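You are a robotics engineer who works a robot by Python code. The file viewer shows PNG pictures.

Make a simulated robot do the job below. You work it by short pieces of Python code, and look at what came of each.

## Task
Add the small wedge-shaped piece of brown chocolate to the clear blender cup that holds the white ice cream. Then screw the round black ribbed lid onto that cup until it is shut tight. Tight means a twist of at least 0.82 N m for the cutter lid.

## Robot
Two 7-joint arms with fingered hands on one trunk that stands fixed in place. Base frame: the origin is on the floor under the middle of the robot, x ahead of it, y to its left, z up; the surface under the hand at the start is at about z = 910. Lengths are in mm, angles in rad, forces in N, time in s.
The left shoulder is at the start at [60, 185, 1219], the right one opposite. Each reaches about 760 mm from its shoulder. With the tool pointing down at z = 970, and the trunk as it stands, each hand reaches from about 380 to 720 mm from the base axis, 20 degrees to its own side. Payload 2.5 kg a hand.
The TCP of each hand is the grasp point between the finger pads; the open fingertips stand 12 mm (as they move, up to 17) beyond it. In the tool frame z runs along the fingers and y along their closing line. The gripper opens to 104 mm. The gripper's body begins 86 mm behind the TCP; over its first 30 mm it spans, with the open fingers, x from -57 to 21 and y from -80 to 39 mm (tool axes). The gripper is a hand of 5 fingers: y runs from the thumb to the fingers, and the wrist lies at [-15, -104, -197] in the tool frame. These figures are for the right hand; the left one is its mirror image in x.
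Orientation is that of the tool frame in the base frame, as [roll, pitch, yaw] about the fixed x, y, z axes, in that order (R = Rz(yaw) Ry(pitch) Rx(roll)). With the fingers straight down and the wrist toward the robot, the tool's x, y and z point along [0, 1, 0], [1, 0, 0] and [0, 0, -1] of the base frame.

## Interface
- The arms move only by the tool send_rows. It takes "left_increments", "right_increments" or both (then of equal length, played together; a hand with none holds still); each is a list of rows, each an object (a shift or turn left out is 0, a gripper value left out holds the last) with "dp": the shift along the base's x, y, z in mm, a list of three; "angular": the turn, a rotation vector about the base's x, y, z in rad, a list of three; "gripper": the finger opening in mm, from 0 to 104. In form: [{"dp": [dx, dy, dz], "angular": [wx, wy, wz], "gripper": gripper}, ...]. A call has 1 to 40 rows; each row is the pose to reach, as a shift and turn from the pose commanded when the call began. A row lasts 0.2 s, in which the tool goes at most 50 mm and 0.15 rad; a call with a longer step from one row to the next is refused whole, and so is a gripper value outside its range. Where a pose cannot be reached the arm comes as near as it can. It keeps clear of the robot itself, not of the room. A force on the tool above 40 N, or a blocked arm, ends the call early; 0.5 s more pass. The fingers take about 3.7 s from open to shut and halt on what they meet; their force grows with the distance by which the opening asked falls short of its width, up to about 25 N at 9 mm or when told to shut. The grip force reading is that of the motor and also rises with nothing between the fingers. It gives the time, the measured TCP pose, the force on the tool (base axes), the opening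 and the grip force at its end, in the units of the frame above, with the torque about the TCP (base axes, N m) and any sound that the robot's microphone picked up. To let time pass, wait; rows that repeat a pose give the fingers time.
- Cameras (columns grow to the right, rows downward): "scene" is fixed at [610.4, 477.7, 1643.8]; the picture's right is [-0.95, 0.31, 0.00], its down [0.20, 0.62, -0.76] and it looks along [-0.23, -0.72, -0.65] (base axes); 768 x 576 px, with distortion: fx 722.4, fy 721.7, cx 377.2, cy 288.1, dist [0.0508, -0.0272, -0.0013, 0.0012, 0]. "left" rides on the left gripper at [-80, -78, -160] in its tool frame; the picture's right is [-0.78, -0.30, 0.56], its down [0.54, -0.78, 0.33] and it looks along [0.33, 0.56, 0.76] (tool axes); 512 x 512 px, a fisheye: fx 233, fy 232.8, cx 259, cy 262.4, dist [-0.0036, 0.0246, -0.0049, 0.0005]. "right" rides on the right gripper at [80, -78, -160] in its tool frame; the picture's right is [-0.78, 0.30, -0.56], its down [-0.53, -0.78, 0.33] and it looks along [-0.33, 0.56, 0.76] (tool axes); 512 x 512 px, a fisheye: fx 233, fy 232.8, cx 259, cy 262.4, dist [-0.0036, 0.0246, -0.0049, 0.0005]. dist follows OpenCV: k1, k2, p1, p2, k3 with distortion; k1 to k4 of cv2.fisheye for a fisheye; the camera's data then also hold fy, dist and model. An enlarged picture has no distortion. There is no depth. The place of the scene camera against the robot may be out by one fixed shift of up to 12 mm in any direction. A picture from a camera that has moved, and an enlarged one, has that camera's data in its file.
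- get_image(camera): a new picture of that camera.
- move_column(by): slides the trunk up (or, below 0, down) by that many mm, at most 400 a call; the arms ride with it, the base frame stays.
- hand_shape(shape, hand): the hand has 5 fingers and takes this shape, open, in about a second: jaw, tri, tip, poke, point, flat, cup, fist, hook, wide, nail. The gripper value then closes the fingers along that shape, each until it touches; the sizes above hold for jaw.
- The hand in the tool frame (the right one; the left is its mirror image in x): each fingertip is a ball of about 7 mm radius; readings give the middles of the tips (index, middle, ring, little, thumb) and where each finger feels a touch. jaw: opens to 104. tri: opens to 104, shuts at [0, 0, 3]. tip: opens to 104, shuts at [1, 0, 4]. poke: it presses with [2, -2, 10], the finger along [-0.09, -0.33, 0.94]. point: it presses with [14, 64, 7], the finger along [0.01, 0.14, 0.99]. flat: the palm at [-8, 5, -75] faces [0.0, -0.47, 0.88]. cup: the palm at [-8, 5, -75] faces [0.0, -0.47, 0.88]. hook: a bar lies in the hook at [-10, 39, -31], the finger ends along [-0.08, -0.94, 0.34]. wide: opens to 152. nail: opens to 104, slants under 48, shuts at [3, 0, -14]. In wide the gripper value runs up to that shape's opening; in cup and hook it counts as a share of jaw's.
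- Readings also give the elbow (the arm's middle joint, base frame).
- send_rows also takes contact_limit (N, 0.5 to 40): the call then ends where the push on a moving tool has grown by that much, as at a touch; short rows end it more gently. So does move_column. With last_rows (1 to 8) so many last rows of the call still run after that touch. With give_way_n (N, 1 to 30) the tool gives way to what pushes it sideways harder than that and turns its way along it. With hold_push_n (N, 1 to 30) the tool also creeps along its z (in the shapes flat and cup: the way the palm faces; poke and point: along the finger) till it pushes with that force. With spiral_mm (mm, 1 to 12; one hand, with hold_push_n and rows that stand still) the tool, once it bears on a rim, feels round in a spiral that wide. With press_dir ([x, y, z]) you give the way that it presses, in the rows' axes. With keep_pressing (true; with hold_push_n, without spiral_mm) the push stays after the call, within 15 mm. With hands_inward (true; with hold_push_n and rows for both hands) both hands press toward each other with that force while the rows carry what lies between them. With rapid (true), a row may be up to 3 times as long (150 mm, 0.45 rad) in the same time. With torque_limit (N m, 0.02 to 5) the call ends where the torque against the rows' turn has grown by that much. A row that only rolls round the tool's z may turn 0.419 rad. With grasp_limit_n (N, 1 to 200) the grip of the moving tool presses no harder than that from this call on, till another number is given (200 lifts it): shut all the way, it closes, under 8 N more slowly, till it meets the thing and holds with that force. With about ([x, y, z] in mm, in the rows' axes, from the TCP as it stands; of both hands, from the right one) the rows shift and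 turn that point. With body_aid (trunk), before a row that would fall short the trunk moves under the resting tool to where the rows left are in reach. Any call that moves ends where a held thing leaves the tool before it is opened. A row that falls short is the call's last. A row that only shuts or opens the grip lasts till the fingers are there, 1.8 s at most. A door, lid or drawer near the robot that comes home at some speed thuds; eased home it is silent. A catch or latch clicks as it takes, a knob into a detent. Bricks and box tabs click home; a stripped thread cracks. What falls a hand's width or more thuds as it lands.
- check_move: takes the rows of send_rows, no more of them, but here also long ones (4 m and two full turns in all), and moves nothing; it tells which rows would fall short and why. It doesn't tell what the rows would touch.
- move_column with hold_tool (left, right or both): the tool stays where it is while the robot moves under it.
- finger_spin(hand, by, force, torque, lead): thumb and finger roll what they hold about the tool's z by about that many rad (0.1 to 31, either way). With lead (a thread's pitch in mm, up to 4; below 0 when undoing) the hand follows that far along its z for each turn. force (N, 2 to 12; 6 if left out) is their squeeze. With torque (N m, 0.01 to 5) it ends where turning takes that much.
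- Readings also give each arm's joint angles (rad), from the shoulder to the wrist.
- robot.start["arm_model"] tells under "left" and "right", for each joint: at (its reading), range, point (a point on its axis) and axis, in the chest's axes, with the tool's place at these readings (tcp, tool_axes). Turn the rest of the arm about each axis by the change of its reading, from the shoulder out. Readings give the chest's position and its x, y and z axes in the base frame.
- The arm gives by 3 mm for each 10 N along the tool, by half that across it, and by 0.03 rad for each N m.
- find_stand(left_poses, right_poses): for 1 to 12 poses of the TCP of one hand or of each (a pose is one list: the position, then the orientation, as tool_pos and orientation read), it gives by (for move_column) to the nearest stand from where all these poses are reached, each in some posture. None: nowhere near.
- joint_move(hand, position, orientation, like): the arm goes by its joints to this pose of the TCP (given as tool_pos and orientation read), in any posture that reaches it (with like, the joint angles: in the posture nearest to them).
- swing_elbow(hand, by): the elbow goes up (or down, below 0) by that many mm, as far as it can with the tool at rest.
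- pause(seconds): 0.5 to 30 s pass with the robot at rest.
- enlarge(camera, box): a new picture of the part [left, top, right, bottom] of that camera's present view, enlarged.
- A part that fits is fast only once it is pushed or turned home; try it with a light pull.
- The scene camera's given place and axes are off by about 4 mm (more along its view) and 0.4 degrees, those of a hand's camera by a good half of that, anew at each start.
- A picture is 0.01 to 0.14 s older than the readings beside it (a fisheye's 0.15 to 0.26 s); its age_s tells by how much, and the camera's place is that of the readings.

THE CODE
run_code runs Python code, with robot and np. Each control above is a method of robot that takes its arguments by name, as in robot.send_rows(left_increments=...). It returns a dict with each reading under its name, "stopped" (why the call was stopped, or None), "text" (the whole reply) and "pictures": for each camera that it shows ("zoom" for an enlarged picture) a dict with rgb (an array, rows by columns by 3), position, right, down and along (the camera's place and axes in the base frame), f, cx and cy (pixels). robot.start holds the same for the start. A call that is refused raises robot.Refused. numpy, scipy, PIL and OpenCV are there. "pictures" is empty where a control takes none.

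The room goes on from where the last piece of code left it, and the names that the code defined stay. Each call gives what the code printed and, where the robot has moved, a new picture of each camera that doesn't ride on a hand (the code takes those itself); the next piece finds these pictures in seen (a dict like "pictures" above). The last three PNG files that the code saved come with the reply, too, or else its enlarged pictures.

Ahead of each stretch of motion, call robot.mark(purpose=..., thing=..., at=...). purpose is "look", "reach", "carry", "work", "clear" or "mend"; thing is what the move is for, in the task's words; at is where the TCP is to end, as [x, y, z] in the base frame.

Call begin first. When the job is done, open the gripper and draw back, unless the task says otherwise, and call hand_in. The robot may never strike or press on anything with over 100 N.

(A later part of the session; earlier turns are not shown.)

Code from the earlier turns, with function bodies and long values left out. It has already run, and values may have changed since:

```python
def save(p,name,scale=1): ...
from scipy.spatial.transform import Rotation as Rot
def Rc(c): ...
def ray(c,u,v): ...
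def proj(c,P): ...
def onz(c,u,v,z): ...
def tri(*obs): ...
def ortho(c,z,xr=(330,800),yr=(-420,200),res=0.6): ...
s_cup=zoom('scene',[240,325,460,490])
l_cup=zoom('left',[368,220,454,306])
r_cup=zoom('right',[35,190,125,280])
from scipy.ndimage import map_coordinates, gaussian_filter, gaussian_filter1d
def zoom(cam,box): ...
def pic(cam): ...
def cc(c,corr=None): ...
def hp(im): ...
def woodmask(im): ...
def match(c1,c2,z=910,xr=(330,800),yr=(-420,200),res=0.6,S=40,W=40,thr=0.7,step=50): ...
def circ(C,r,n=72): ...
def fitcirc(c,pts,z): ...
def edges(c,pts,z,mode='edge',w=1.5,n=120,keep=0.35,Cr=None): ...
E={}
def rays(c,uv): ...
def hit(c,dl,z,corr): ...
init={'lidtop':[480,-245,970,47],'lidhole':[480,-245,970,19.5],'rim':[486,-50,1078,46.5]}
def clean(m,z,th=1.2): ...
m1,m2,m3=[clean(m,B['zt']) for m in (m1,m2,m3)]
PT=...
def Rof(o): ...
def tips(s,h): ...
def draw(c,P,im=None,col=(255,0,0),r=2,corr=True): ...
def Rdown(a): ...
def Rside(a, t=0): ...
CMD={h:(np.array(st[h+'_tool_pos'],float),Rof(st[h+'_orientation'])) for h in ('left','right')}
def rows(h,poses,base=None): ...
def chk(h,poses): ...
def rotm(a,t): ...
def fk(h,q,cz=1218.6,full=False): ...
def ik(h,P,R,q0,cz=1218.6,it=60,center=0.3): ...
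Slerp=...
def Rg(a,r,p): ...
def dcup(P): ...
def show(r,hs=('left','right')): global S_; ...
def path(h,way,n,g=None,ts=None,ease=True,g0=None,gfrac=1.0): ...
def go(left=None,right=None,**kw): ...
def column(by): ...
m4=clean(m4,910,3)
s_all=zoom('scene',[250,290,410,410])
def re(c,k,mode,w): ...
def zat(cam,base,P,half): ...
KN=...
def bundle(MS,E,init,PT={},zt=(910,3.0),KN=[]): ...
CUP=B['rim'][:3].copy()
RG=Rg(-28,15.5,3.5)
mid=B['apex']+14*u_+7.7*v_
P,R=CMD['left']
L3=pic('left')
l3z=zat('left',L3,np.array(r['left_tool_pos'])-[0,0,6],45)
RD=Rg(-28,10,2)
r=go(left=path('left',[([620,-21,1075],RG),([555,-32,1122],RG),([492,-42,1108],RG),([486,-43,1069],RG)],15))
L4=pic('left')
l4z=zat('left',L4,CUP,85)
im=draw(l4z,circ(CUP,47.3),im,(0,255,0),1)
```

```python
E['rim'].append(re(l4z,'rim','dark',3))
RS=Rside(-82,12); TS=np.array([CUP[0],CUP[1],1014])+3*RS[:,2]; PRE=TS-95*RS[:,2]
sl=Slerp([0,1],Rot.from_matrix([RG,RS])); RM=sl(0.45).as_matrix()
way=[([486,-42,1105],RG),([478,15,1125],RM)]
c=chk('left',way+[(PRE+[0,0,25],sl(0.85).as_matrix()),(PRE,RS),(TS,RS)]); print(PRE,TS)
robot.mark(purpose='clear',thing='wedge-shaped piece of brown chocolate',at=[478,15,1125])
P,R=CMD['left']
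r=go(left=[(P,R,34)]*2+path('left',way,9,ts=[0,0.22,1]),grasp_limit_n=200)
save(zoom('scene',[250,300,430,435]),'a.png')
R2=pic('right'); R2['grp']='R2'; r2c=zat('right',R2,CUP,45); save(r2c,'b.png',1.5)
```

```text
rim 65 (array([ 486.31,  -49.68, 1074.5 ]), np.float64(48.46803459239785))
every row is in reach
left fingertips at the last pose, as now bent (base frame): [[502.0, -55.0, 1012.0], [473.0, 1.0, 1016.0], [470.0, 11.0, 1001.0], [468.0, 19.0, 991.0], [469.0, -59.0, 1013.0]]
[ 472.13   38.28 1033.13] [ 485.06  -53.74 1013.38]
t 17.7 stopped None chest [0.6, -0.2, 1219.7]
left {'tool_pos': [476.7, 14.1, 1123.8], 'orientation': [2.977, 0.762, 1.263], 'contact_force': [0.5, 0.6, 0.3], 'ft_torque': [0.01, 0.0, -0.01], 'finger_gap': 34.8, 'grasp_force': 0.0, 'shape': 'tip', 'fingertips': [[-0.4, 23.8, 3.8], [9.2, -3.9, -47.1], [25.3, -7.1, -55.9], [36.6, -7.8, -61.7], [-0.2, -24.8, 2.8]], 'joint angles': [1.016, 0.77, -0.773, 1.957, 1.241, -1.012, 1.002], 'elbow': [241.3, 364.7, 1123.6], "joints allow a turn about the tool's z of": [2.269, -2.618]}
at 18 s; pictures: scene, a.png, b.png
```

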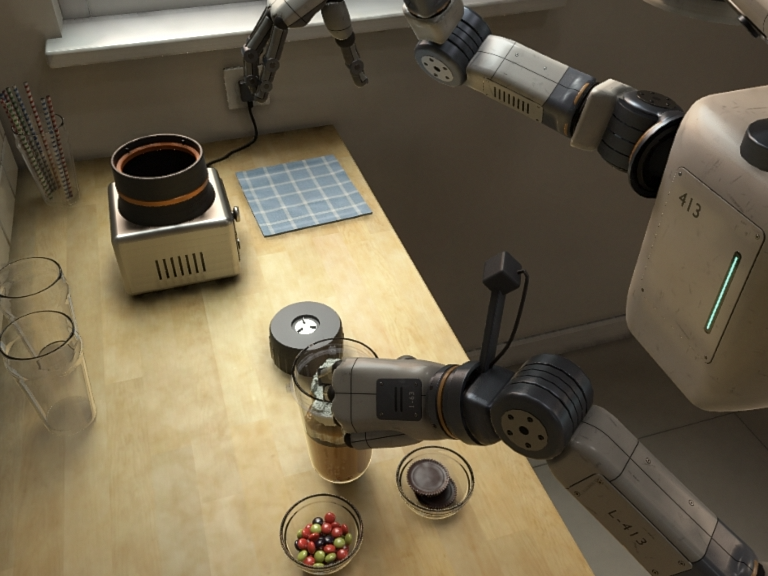

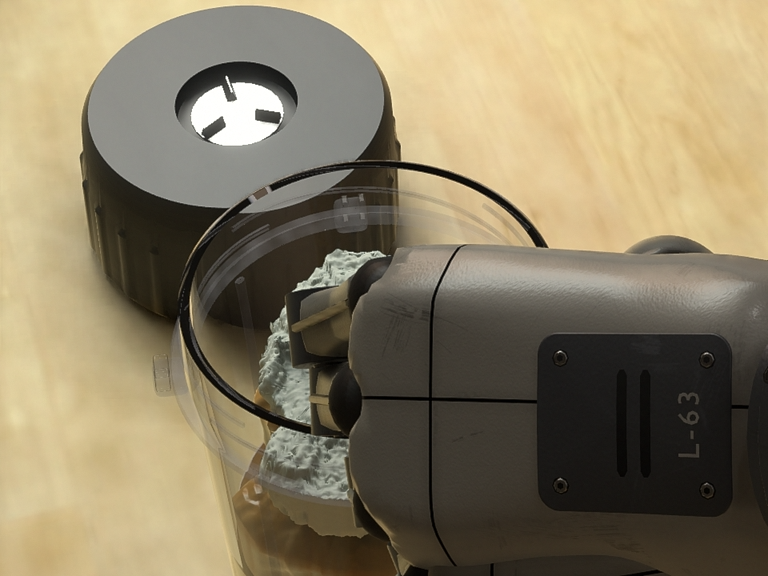

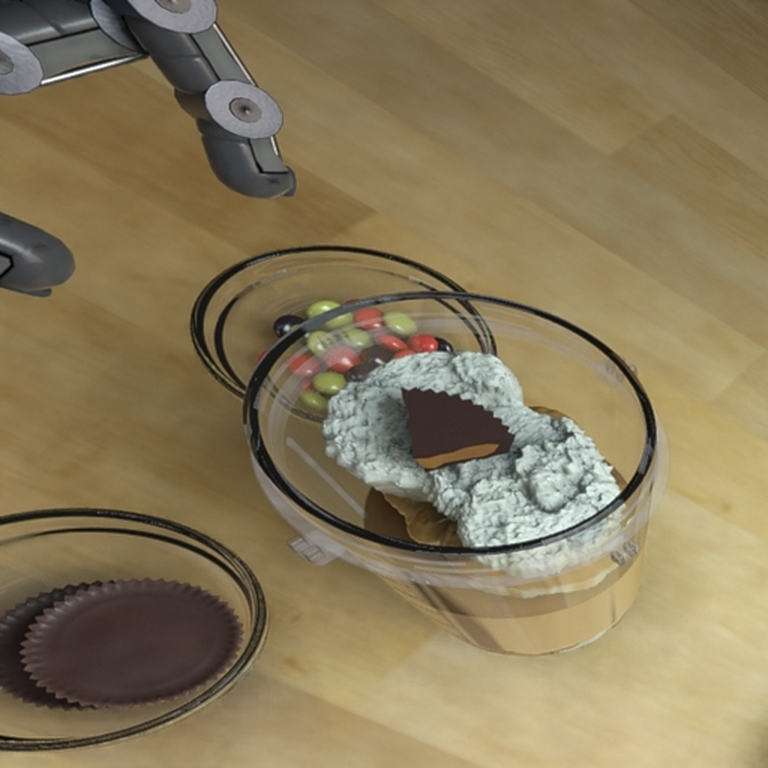

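```python
def rimfit(c,C,r0,w=4,n=120):
    k=cc(c); g=c['rgb'].astype(float).mean(2); out=[]; rs=np.linspace(r0-w,r0+w,81)
    for t in np.linspace(0,2*np.pi,n,endpoint=False):
        uv=proj(k,np.array(C)+np.c_[rs*np.cos(t),rs*np.sin(t),0*rs])
        if uv.min()<1 or uv[:,0].max()>g.shape[1]-2 or uv[:,1].max()>g.shape[0]-2: continue
        p=map_coordinates(g,[uv[:,1],uv[:,0]],order=1); d=gaussian_filter1d(p,2,order=1); i,j=d.argmin(),d.argmax()
        if 12<j-i<42 and d.max()>3 and d.min()<-3: out.append((uv[i]+uv[j])/2)
    out=np.array(out)
    for th in (1.2,0.7,0.4): out=out[np.abs(fitcirc(k,out,C[2])[2])<th]
    print('rim',c['name'],len(out),fitcirc(k,out,C[2])[:2]); return (c,out)
L5=pic('left'); L5['grp']='L5'; l5z=zat('left',L5,CUP,70)
E['rim']=[rimfit(c,CUP,47.3) for c in (s_cup,s_all,l_cup,r_cup,l4z,r2c,l5z)]
B=bundle([m1,m2,m3,m4],E,init,PT,(910.3,0.7),KN)
CUP=B['rim'][:3].copy(); LID=B['lidtop'][:3].copy()
TS=np.array([CUP[0],CUP[1],1014])+3*RS[:,2]; PRE=TS-85*RS[:,2]
RL=Rdown(0); TL=np.array([LID[0],LID[1],939])+7*RL[:,0]
pl=path('left',[(PRE+[0,12,30],sl(0.85).as_matrix()),(PRE,RS)],12); pr=path('right',[(TL+[0,0,60],RL)],12,g=135)
c1=chk('left',pl); c2=chk('right',pr+[(TL,RL)])
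if all('every row is in reach' in c['text'] for c in (c1,c2)):
    robot.mark(purpose='reach',thing='round black ribbed lid (right hand), clear blender cup (left hand)',at=[float(v) for v in TL.round()])
    show(robot.hand_shape(shape='jaw',hand='left'),['left']); show(robot.hand_shape(shape='wide',hand='right'),['right'])
    r=go(left=pl,right=pr); S6=r
    L6=pic('left'); L6['grp']='L6'; R6=pic('right'); R6['grp']='R6'
    a=draw(L6,circ(CUP,47.3),None,(0,255,0),1); b=draw(R6,circ(LID,48.3),None,(0,255,0),1)
    save(draw(L6,tips(r,'left'),a),'a.png',2); save(draw(R6,tips(r,'right'),b),'b.png',2)
```

```text
rim scene 70 (array([ 484.66,  -50.98, 1074.5 ]), np.float64(47.26523557868832))
rim scene 85 (array([ 484.65,  -50.93, 1074.5 ]), np.float64(47.27294362770448))
rim left 86 (array([ 483.92,  -50.55, 1074.5 ]), np.float64(47.43415139450466))
rim right 86 (array([ 484.31,  -50.56, 1074.5 ]), np.float64(47.3518927220684))
rim left 63 (array([ 486.06,  -49.77, 1074.5 ]), np.float64(48.44463806491358))
rim right 81 (array([ 485.52,  -48.64, 1074.5 ]), np.float64(47.57092378667734))
rim left 84 (array([ 483.67,  -49.55, 1074.5 ]), np.float64(47.597689631003476))
scene [ 1.28 -3.43 -8.6 ] [ 0.47 -0.1  -0.33] sd [1.45 0.93 1.6 ] [0.06 0.1  0.09]
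left [-1.06  0.8   1.94] [ 0.01 -0.    0.22] sd [0.72 0.62 0.76] [0.09 0.09 0.11]
right [ 0.07  2.98 -5.25] [-0.28  0.34 -0.14] sd [0.91 0.94 0.89] [0.11 0.1  0.12]
table 909.97 0.64 rms 0.32
lidtop [ 479.26 -250.12  961.8    48.38] [0.82 0.79 0.6  0.09]
lidhole [ 479.06 -250.06  961.84   20.05] [0.82 0.79 0.61 0.05]
rim [ 484.77  -50.16 1075.12   47.24] [0.68 0.71 0.52 0.09]
cL [647.46  -1.34 919.8 ] [0.91 0.93 0.89]
cR [649.21 -33.91 919.85] [0.9  0.92 0.9 ]
apex [627.89 -18.32 919.64] [0.88 0.91 0.9 ]
apexb [628.   -18.89 908.37] [0.88 0.91 0.92]
L0 [ 0.46 -0.26  0.16] [ 0.01 -0.01  0.02]
L1 [-0.58  1.32  1.42] [-0.02 -0.01 -0.04]
L4 [ 0.03 -0.25 -1.42] [ 0.01  0.04 -0.01]
L5 [ 0.66 -0.69  0.09] [-0.01 -0.05  0.01]
R0 [0.12 0.23 0.21] [ 0.01 -0.04 -0.01]
R1 [-0.23  0.18  0.26] [0.02 0.02 0.  ]
R2 [-0.15 -0.5  -0.44] [-0.09  0.03 -0.01]
every row is in reach
left fingertips at the last pose, as now bent (base frame): [[498.0, 29.0, 1029.0], [463.0, 77.0, 1031.0], [458.0, 88.0, 1017.0], [456.0, 96.0, 1008.0], [449.0, 23.0, 1030.0]]
Traceback (most recent call last):
  File "code21", line 19, in <module>
    c1=chk('left',pl); c2=chk('right',pr+[(TL,RL)])
                          ~~~^^^^^^^^^^^^^^^^^^^^^^
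  File "code9", line 16, in chk
    r=robot.check_move(**{h+'_increments':rows(h,poses)}); print(r['text']); return r
Refused: 135.0 is not a number from 0 to 104
at 18 s; pictures: scene, 069_zoom.png
```

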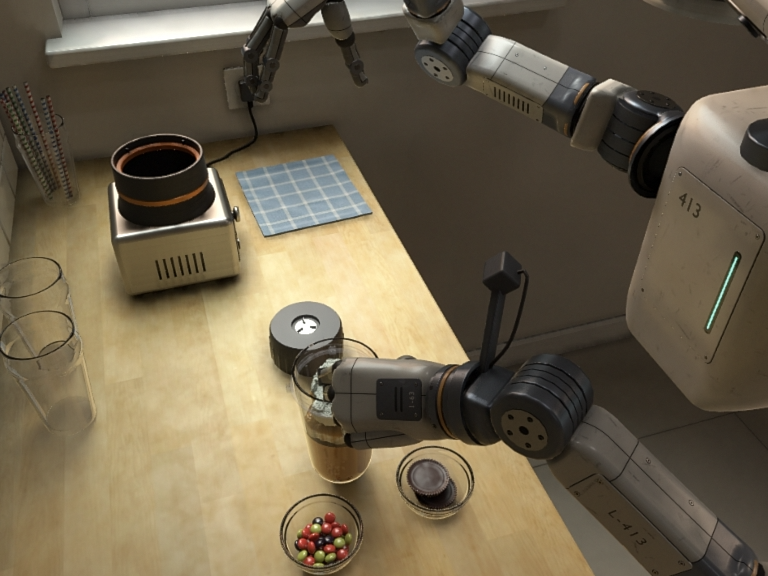

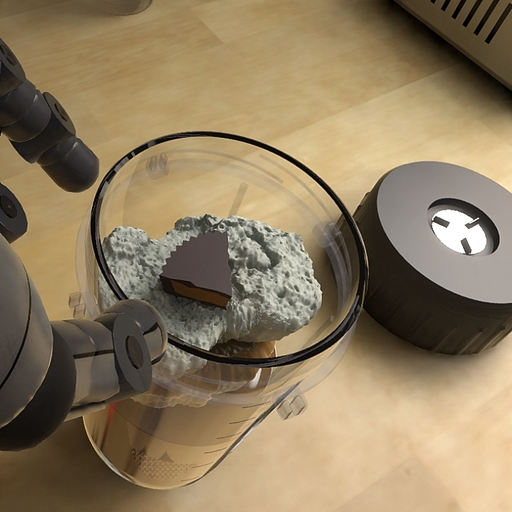

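```python
c2=chk('right',[p[:2] for p in pr]+[(TL,RL)])
if 'every row is in reach' in c2['text']:
    robot.mark(purpose='reach',thing='round black ribbed lid (right hand), clear blender cup (left hand)',at=[float(v) for v in TL.round()])
    show(robot.hand_shape(shape='jaw',hand='left'),['left']); show(robot.hand_shape(shape='wide',hand='right'),['right'])
    r=go(left=pl,right=pr); S6=r
    L6=pic('left'); L6['grp']='L6'; R6=pic('right'); R6['grp']='R6'
    a=draw(L6,circ(CUP,47.3),None,(0,255,0),1); b=draw(R6,circ(LID,48.3),None,(0,255,0),1)
    save(draw(L6,tips(r,'left'),a),'a.png',2); save(draw(R6,tips(r,'right'),b),'b.png',2)
```

```text
every row is in reach
right fingertips at the last pose, as now bent (base frame): [[538.0, -236.0, 935.0], [539.0, -253.0, 934.0], [539.0, -270.0, 938.0], [537.0, -285.0, 957.0], [421.0, -242.0, 936.0]]
t 18.6 stopped None chest [0.6, -0.2, 1219.7]
left {'tool_pos': [477.0, 14.1, 1123.5], 'orientation': [2.974, 0.759, 1.26], 'contact_force': [0.0, 0.0, -0.4], 'ft_torque': [0.03, 0.0, -0.03], 'finger_gap': 95.6, 'grasp_force': 0.1, 'shape': 'jaw', 'fingertips': [[-5.9, 57.8, 3.2], [10.9, 52.0, 4.0], [27.4, 50.7, 2.0], [44.3, 47.0, -13.6], [-0.1, -58.9, 1.9]], 'joint angles': [1.018, 0.77, -0.775, 1.955, 1.241, -1.012, 1.0], 'elbow': [241.3, 364.7, 1123.6]}
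t 19.5 stopped None chest [0.6, -0.2, 1219.7]
right {'tool_pos': [443.2, -292.2, 1287.5], 'orientation': [-3.141, 0.0, 1.57], 'contact_force': [-0.5, 0.1, -0.6], 'ft_torque': [0.02, -0.02, -0.05], 'finger_gap': 151.1, 'grasp_force': 0.0, 'shape': 'wide', 'fingertips': [[6.5, 83.0, -14.0], [-10.6, 80.5, -11.7], [-27.6, 79.0, -12.9], [-44.1, 73.9, -34.0], [0.6, -82.5, -14.8]], 'joint angles': [1.777, 0.942, -0.757, 1.564, -1.852, 2.005, -2.686], 'elbow': [225.4, -393.7, 1267.5]}
t 22.3 stopped None chest [0.6, -0.1, 1219.6]
left {'tool_pos': [474.3, 30.5, 1029.0], 'orientation': [-3.117, 1.365, 1.734], 'contact_force': [-0.3, -0.9, 0.3], 'ft_torque': [0.01, -0.02, -0.01], 'finger_gap': 99.0, 'grasp_force': 0.1, 'shape': 'jaw', 'fingertips': [[-5.9, 57.8, 3.2], [11.4, 58.8, 4.3], [28.1, 60.0, 0.3], [42.8, 56.7, -18.9], [-0.1, -58.9, 1.9]], 'joint angles': [0.323, 0.798, -0.63, 1.963, 1.035, -0.293, 1.25], 'elbow': [135.7, 369.0, 1038.1], "joints allow a turn about the tool's z of": [0.175, -3.142]}
right {'tool_pos': [480.9, -240.6, 998.0], 'orientation': [-3.141, -0.001, 1.57], 'contact_force': [-0.3, 0.2, 0.1], 'ft_torque': [0.01, -0.02, -0.01], 'finger_gap': 135.4, 'grasp_force': 0.0, 'shape': 'wide', 'fingertips': [[6.0, 74.1, -6.5], [-11.3, 74.5, -5.9], [-28.4, 75.0, -10.3], [-43.8, 71.8, -30.0], [0.5, -74.9, -8.0]], 'joint angles': [1.203, 1.166, -1.22, 1.977, -2.171, 1.187, -2.281], 'elbow': [174.9, -424.3, 1180.4], "joints allow a turn about the tool's z of": [5.585, -0.349]}
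at 22 s; pictures: scene, a.png, b.png
```

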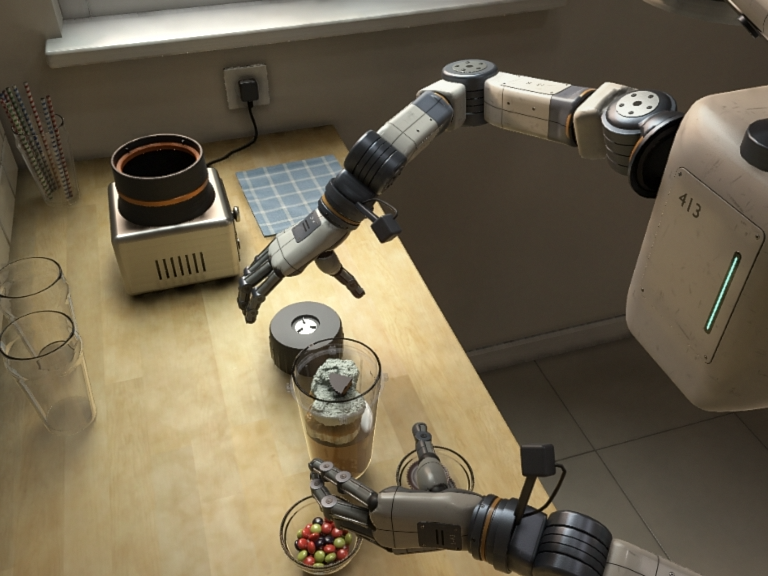

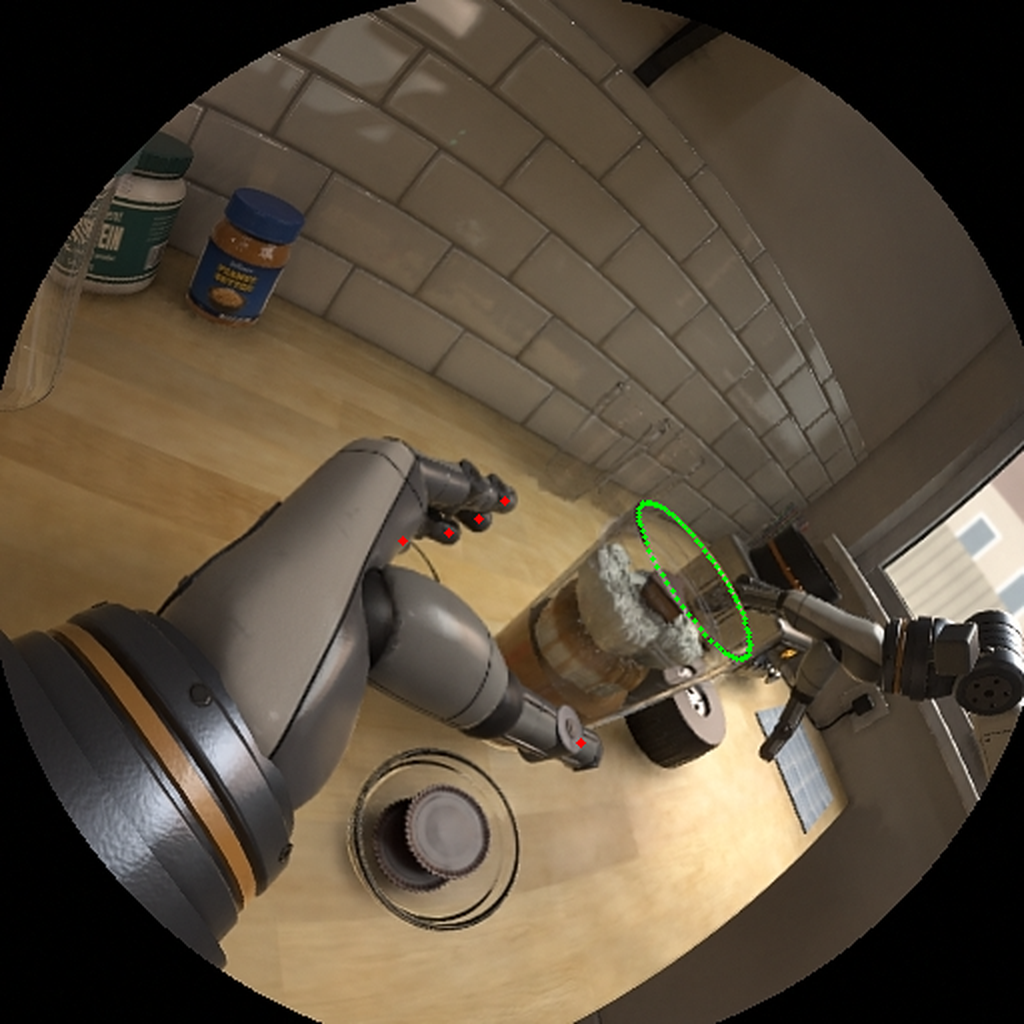

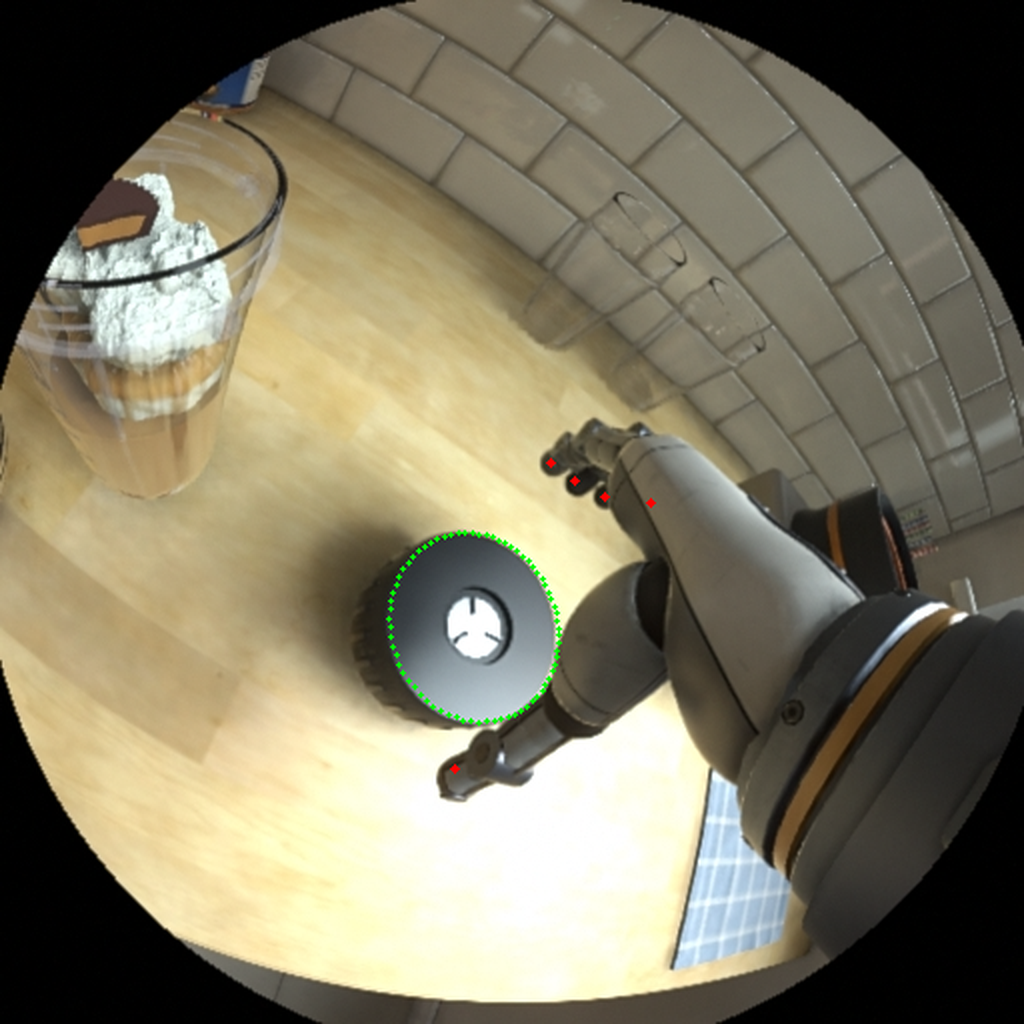

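```python
r6l=zat('right',R6,LID,60); r6c=zoom('right',[15,45,155,185]); r6c['grp']='R6'; l6c=zat('left',L6,CUP,50)
r6f=zoom('right',[200,205,400,405]); r6f['grp']='R6'
E['lidtop'].append(re(r6l,'lidtop','edge',1.5)); E['lidhole'].append(re(r6l,'lidhole','edge',1.5))
s6=zoom('scene',[225,250,445,415]); rimfit(s6,CUP,47.3)
try: E['rim'].append(rimfit(r6c,CUP,47.3))
except Exception as e: print(e)
a=draw(r6l,circ(LID,48.3),None,(0,255,0),1); a=draw(r6l,circ(LID,20),a,(0,255,0),1)
b=draw(r6c,circ(CUP,47.3),None,(0,255,0),1); c=draw(l6c,circ(CUP,47.3),None,(0,255,0),1)
save(np.hstack([a,b,c]),'a.png'); save(draw(r6f,tips(S6,'right'),r=1),'b.png',2); save(draw(s6,tips(S6,'right'),r=1),'c.png',1.5)
```

```text
lidtop 88 (array([ 478.02, -249.56,  961.8 ]), np.float64(48.33218381905558))
lidhole 89 (array([ 477.96, -249.49,  961.84]), np.float64(20.064177068664055))
rim scene 79 (array([ 484.83,  -50.04, 1075.12]), np.float64(47.25613375728543))
rim right 45 (array([ 483.93,  -49.1 , 1075.12]), np.float64(47.30459628490197))
at 22 s; pictures: a.png, b.png, c.png
```

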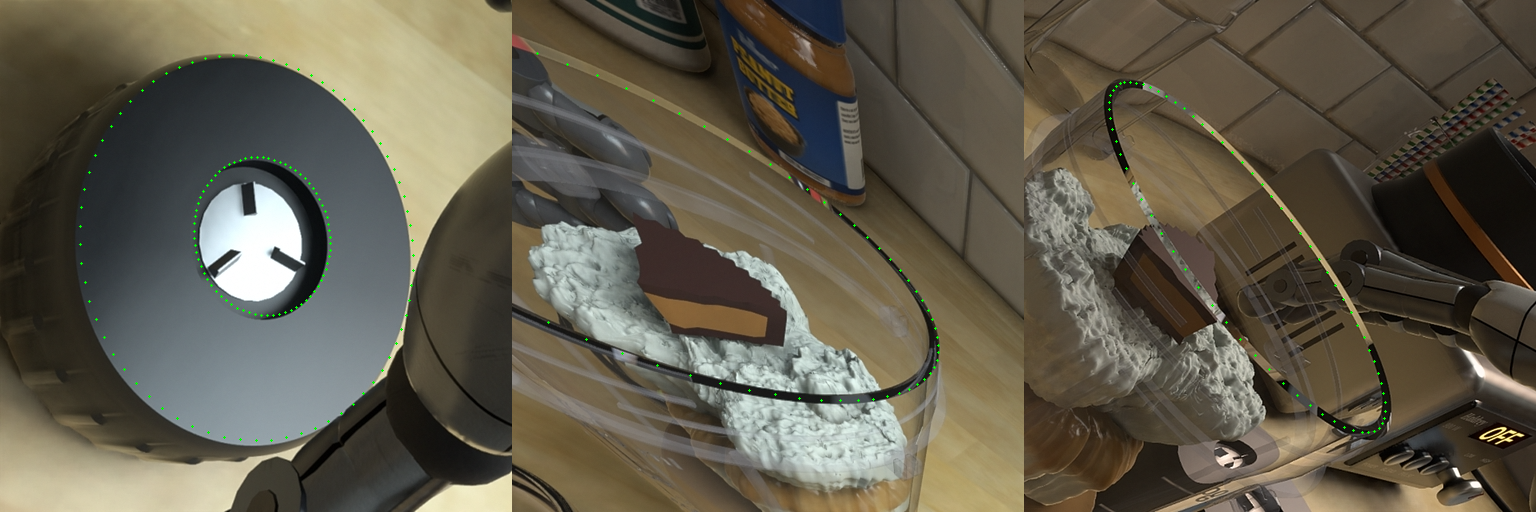

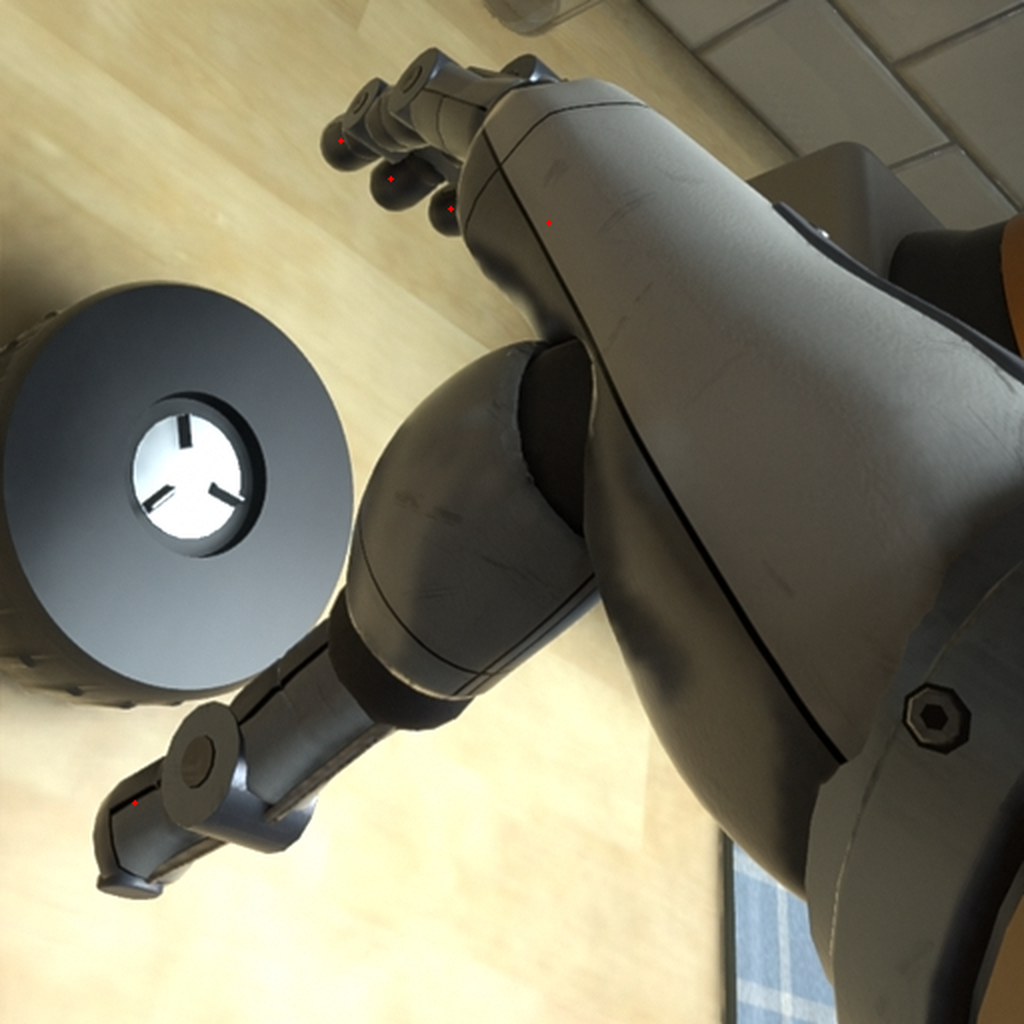

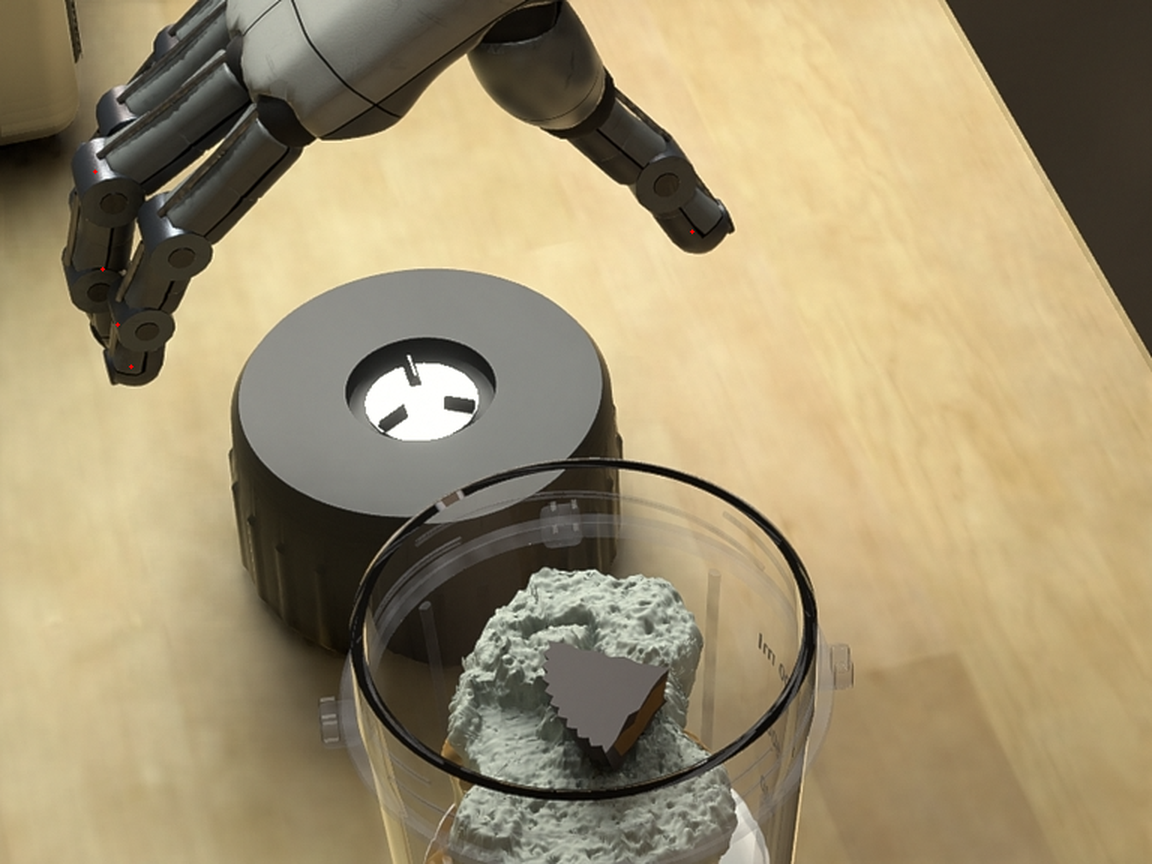

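```python
KN+= [(r6f,(345/2,144/2),tips(S6,'right')[0]),(r6f,(396/2,185/2),tips(S6,'right')[1]),(r6f,(453/2,211/2),tips(S6,'right')[2]),
      (s6,(697/1.5,224/1.5),tips(S6,'right')[4]),(s6,(136/1.5,361/1.5),tips(S6,'right')[0])]
B=bundle([m1,m2,m3,m4],E,init,PT,(910.3,0.7),KN)
CUP=B['rim'][:3].copy(); LID=B['lidtop'][:3].copy()
for h in CMD: CMD[h]=(np.array(S6[h+'_tool_pos'],float),CMD[h][1])
TS=np.array([CUP[0],CUP[1],1014])+3*RS[:,2]
TL=np.array([LID[0],LID[1],941])+6*RL[:,0]
r=go(left=path('left',[(TS,RS)],7),right=path('right',[(TL,RL)],7,g=126))
print(TS,TL)
if not r['stopped'] and np.linalg.norm(np.array(r['left_tool_pos'])-TS)<2.5 and np.linalg.norm(np.array(r['right_tool_pos'])-TL)<2.5:
    r=go(left=[(TS,RS,g) for g in (92,84,72,72)],right=[(TL,RL,g) for g in (110,102,89,89)])
S7=r
L7=pic('left'); L7['grp']='L7'; R7=pic('right'); R7['grp']='R7'
s7=zoom('scene',[210,265,470,460]); r7l=zat('right',R7,LID,90); l7c=zat('left',L7,CUP-[0,0,40],110)
save(draw(s7,circ(LID,48.3),draw(s7,circ(CUP,47.3),None,(0,255,0),1),(0,255,0),1),'a.png',1.5)
save(np.hstack([draw(r7l,circ(LID,48.3),None,(0,255,0),1),draw(l7c,circ(CUP,47.3),None,(0,255,0),1)]),'b.png',1.5)
```

```text
scene [ 1.97 -3.39 -8.67] [ 0.44 -0.16 -0.38] sd [1.4  0.9  1.41] [0.05 0.09 0.08]
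left [-1.37  0.98  2.16] [-0.02 -0.04  0.17] sd [0.65 0.56 0.73] [0.08 0.09 0.1 ]
right [-0.35  2.19 -4.59] [-0.24  0.3  -0.19] sd [0.58 0.58 0.74] [0.09 0.09 0.1 ]
table 909.94 0.58 rms 0.31
lidtop [ 479.72 -249.36  961.72   48.33] [0.6  0.61 0.54 0.08]
lidhole [ 479.54 -249.28  961.81   20.04] [0.6  0.61 0.55 0.05]
rim [ 484.96  -49.48 1075.16   47.19] [0.55 0.57 0.47 0.08]
cL [647.52  -0.48 919.82] [0.79 0.76 0.85]
cR [649.31 -33.03 919.87] [0.77 0.75 0.86]
apex [627.98 -17.48 919.66] [0.76 0.74 0.86]
apexb [628.09 -18.04 908.39] [0.76 0.74 0.87]
L0 [ 0.57 -0.28 -0.03] [0.01 0.   0.03]
L1 [-0.67  1.75  1.45] [-0.02 -0.01 -0.03]
L4 [ 0.06 -0.07 -1.42] [ 0.02  0.04 -0.  ]
L5 [ 0.75 -0.54  0.23] [-0.01 -0.06  0.01]
R0 [-0.17  0.3   0.43] [-0.01 -0.04 -0.01]
R1 [-0.35  0.15  0.29] [0.02 0.04 0.  ]
R2 [-0.27 -0.48 -0.41] [-0.08  0.05 -0.  ]
R6 [ 0.66 -0.53  0.05] [-0.02 -0.05 -0.02]
t 24.2 stopped None chest [0.6, -0.1, 1219.6]
left {'tool_pos': [485.3, -53.1, 1014.9], 'orientation': [-3.109, 1.364, 1.74], 'contact_force': [1.1, -0.1, 0.6], 'ft_torque': [0.03, 0.01, -0.01], 'finger_gap': 98.9, 'grasp_force': 0.0, 'shape': 'jaw', 'fingertips': [[-5.9, 57.8, 3.2], [11.4, 58.8, 4.3], [28.1, 60.0, 0.3], [42.8, 56.7, -18.9], [-0.1, -58.9, 1.9]], 'touch': [[-7.2, 42.8, -20.7], None, None, None, None], 'joint angles': [0.321, 0.421, -0.623, 1.855, 0.702, -0.449, 1.297], 'elbow': [153.7, 283.1, 986.7], "joints allow a turn about the tool's z of": [2.269, -2.793]}
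right {'tool_pos': [477.7, -244.8, 941.2], 'orientation': [-3.14, -0.001, 1.57], 'contact_force': [-0.1, -0.2, 0.1], 'ft_torque': [0.0, -0.01, -0.01], 'finger_gap': 126.2, 'grasp_force': 0.1, 'shape': 'wide', 'fingertips': [[6.2, 70.1, -3.6], [-11.2, 69.7, -1.7], [-27.0, 70.5, -6.7], [-42.5, 67.8, -27.5], [-0.2, -69.5, -3.8]], 'joint angles': [1.075, 1.155, -1.276, 1.937, -2.309, 1.049, -2.224], 'elbow': [176.1, -424.5, 1161.2], "joints allow a turn about the tool's z of": [3.142, -0.349]}
[ 485.36  -52.38 1013.38] [ 479.72 -243.36  941.  ]
t 26.3 stopped None chest [0.3, -0.1, 1219.6]
left {'tool_pos': [485.0, -53.4, 1015.1], 'orientation': [-3.117, 1.365, 1.732], 'contact_force': [0.3, -1.6, 0.1], 'mean force': [-0.48, 0.32, 0.05], 'ft_torque': [-0.01, -0.02, 0.0], 'finger_gap': 87.3, 'grasp_force': 24.8, 'shape': 'jaw', 'fingertips': [[-5.2, 51.8, 3.7], [11.4, 49.8, 3.8], [28.5, 49.4, 0.4], [43.5, 48.7, -14.8], [0.3, -47.3, 4.5]], 'touch': [[-8.6, 44.0, -18.7], [11.8, 45.5, 4.1], [26.8, 43.3, 0.7], None, [-0.8, -42.2, -0.5]], 'joint angles': [0.321, 0.421, -0.623, 1.855, 0.702, -0.449, 1.297], 'elbow': [156.4, 283.6, 986.5], "joints allow a turn about the tool's z of": [2.269, -2.793]}
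right {'tool_pos': [479.6, -243.6, 943.3], 'orientation': [3.14, -0.001, 1.57], 'contact_force': [0.0, 1.4, 4.2], 'mean force': [0.1, 0.19, 1.09], 'ft_torque': [0.01, 0.05, -0.04], 'finger_gap': 100.8, 'grasp_force': 24.9, 'shape': 'wide', 'fingertips': [[5.8, 56.7, 3.2], [-11.5, 57.1, 4.5], [-28.6, 53.5, -0.2], [-43.8, 49.4, -15.2], [0.6, -56.8, 2.3]], 'touch': [[6.3, 49.4, -16.1], [-11.6, 52.0, 4.0], [-26.0, 48.2, 1.0], None, [-0.1, -47.3, -19.3]], 'joint angles': [1.079, 1.155, -1.272, 1.939, -2.306, 1.051, -2.225], 'elbow': [175.4, -422.1, 1164.3], "joints allow a turn about the tool's z of": [3.142, -0.349]}
at 26 s; pictures: scene, a.png, b.png
```

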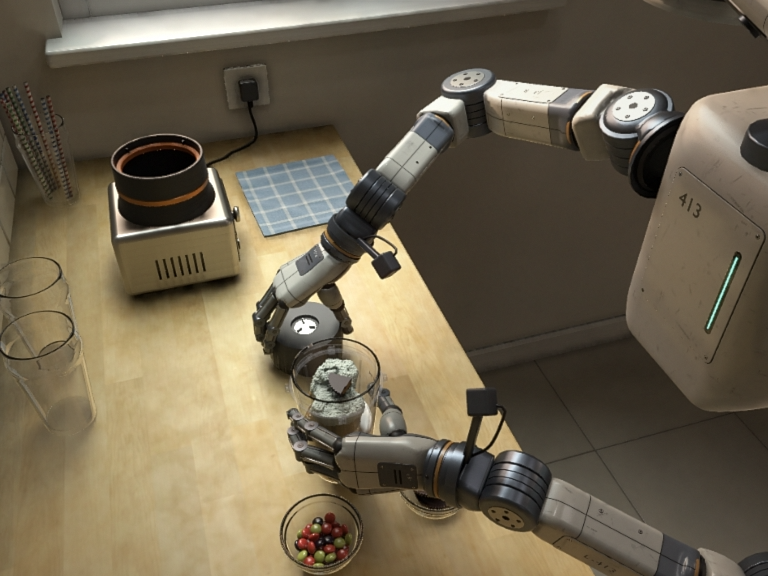

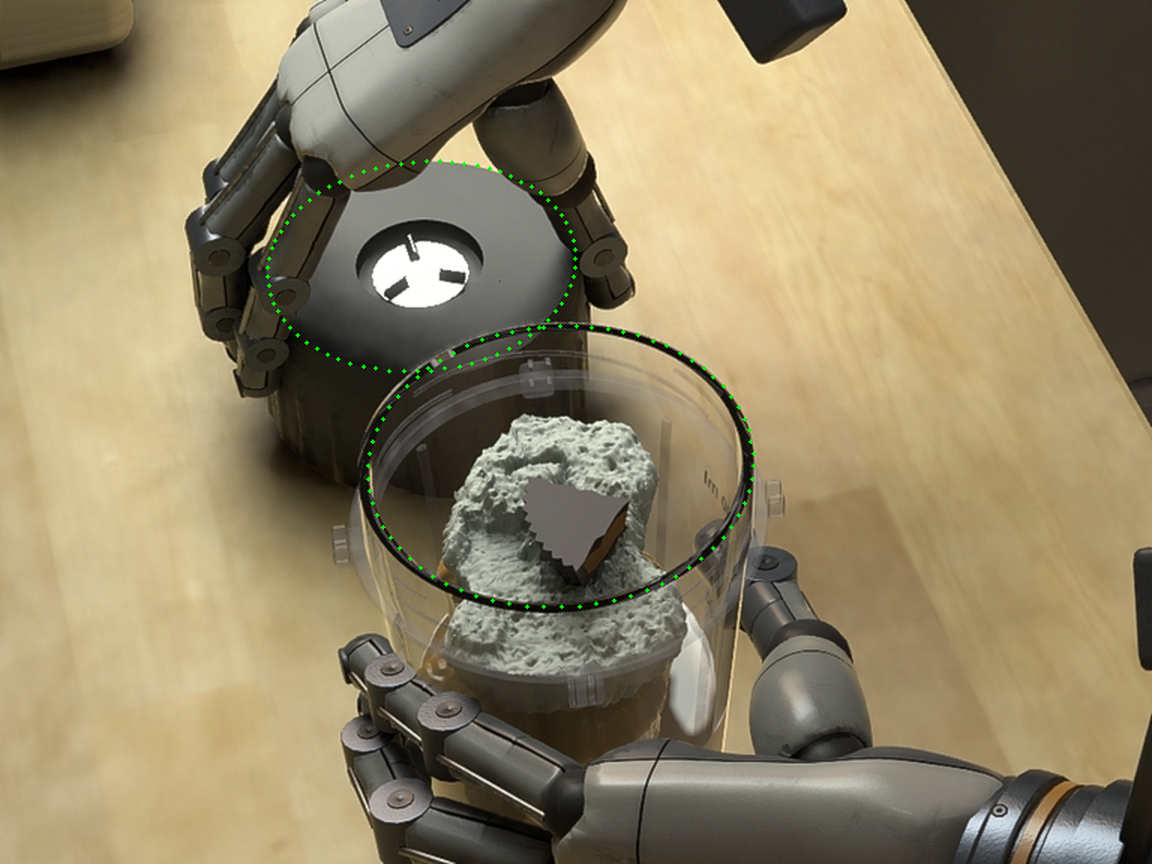

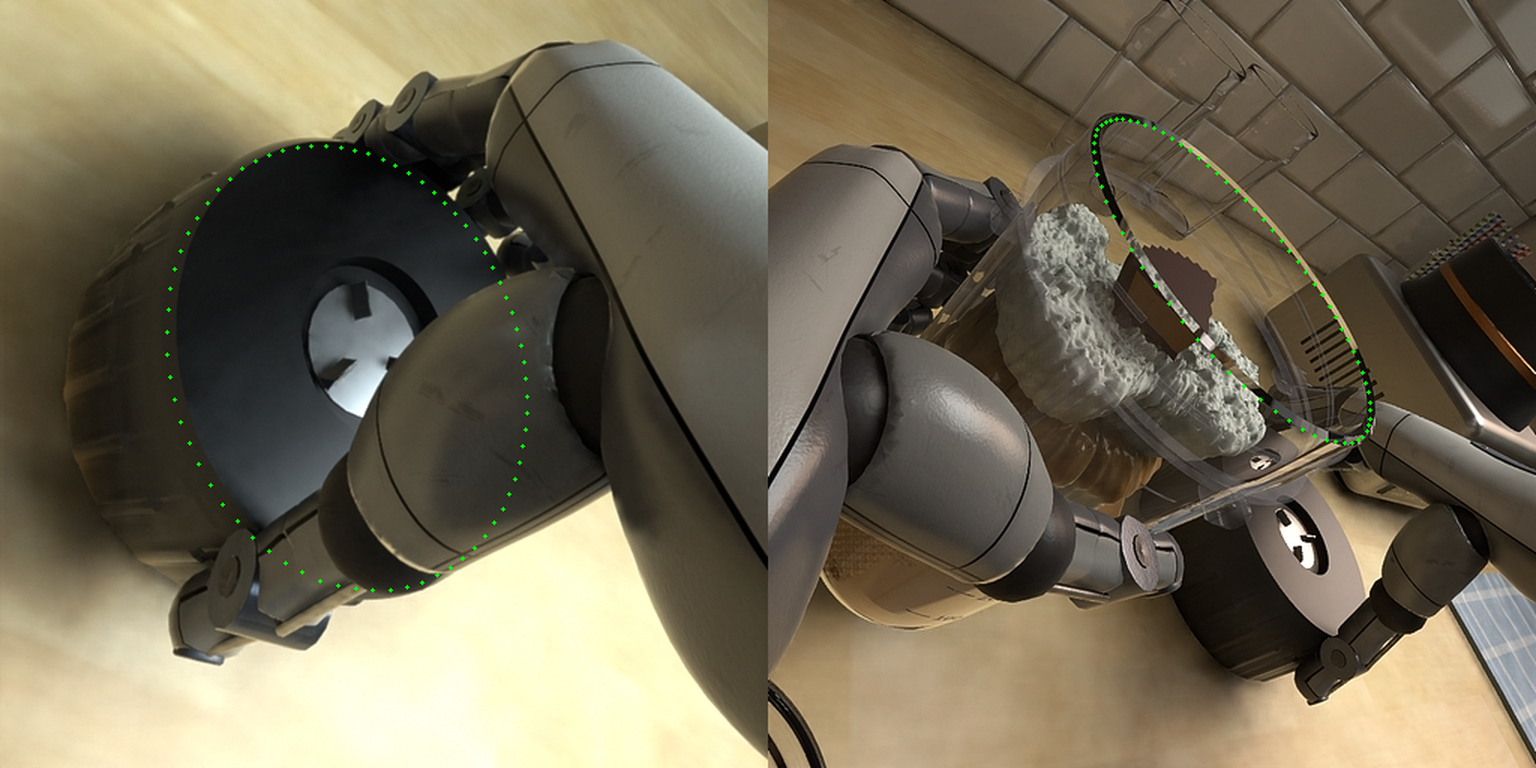

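```python
robot.mark(purpose='carry',thing='round black ribbed lid',at=[483,-45,1100])
r=go(right=[(TL+[0,0,z],RL,None) for z in (6,18,38,62)]); S8=r
R8=pic('right'); R8['grp']='R8'; L8=pic('left'); L8['grp']='L7'
Cg=LID+np.array(r['right_tool_pos'])-np.array(S7['right_tool_pos'])
s8=zoom('scene',[210,235,450,415]); r8l=zat('right',R8,Cg,90); l8l=zat('left',L8,Cg-[0,0,20],50)
def dl(c,C,R=np.eye(3)):
    im=c['rgb'].copy()
    for dz,rr in ((0,48.3),(0,20),(-51.3,52)): im=draw(c,np.array(C)+circ([0,0,dz],rr)@R.T,im,(0,255,0),1)
    return im
save(dl(s8,Cg),'a.png',1.5); save(np.hstack([dl(r8l,Cg),dl(l8l,Cg)]),'b.png',1.5)
```

```text
t 27.5 stopped None chest [0.7, -0.3, 1219.6]
right {'tool_pos': [479.1, -244.1, 1003.8], 'orientation': [-3.141, -0.001, 1.569], 'contact_force': [0.0, 0.2, -1.9], 'ft_torque': [0.03, 0.01, -0.02], 'finger_gap': 100.9, 'grasp_force': 24.8, 'shape': 'wide', 'fingertips': [[7.2, 56.5, 3.3], [-11.5, 57.1, 4.5], [-26.4, 53.2, 0.6], [-43.8, 49.4, -15.2], [0.0, -56.2, 3.5]], 'touch': [[6.8, 49.7, -15.3], [-11.4, 51.8, 3.9], [-25.7, 48.5, 1.6], None, [0.0, -47.1, -18.6]], 'joint angles': [1.201, 1.176, -1.197, 1.984, -2.157, 1.201, -2.292], 'elbow': [174.6, -425.1, 1181.3], "joints allow a turn about the tool's z of": [5.585, -0.349]}
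at 28 s; pictures: scene, a.png, b.png
```

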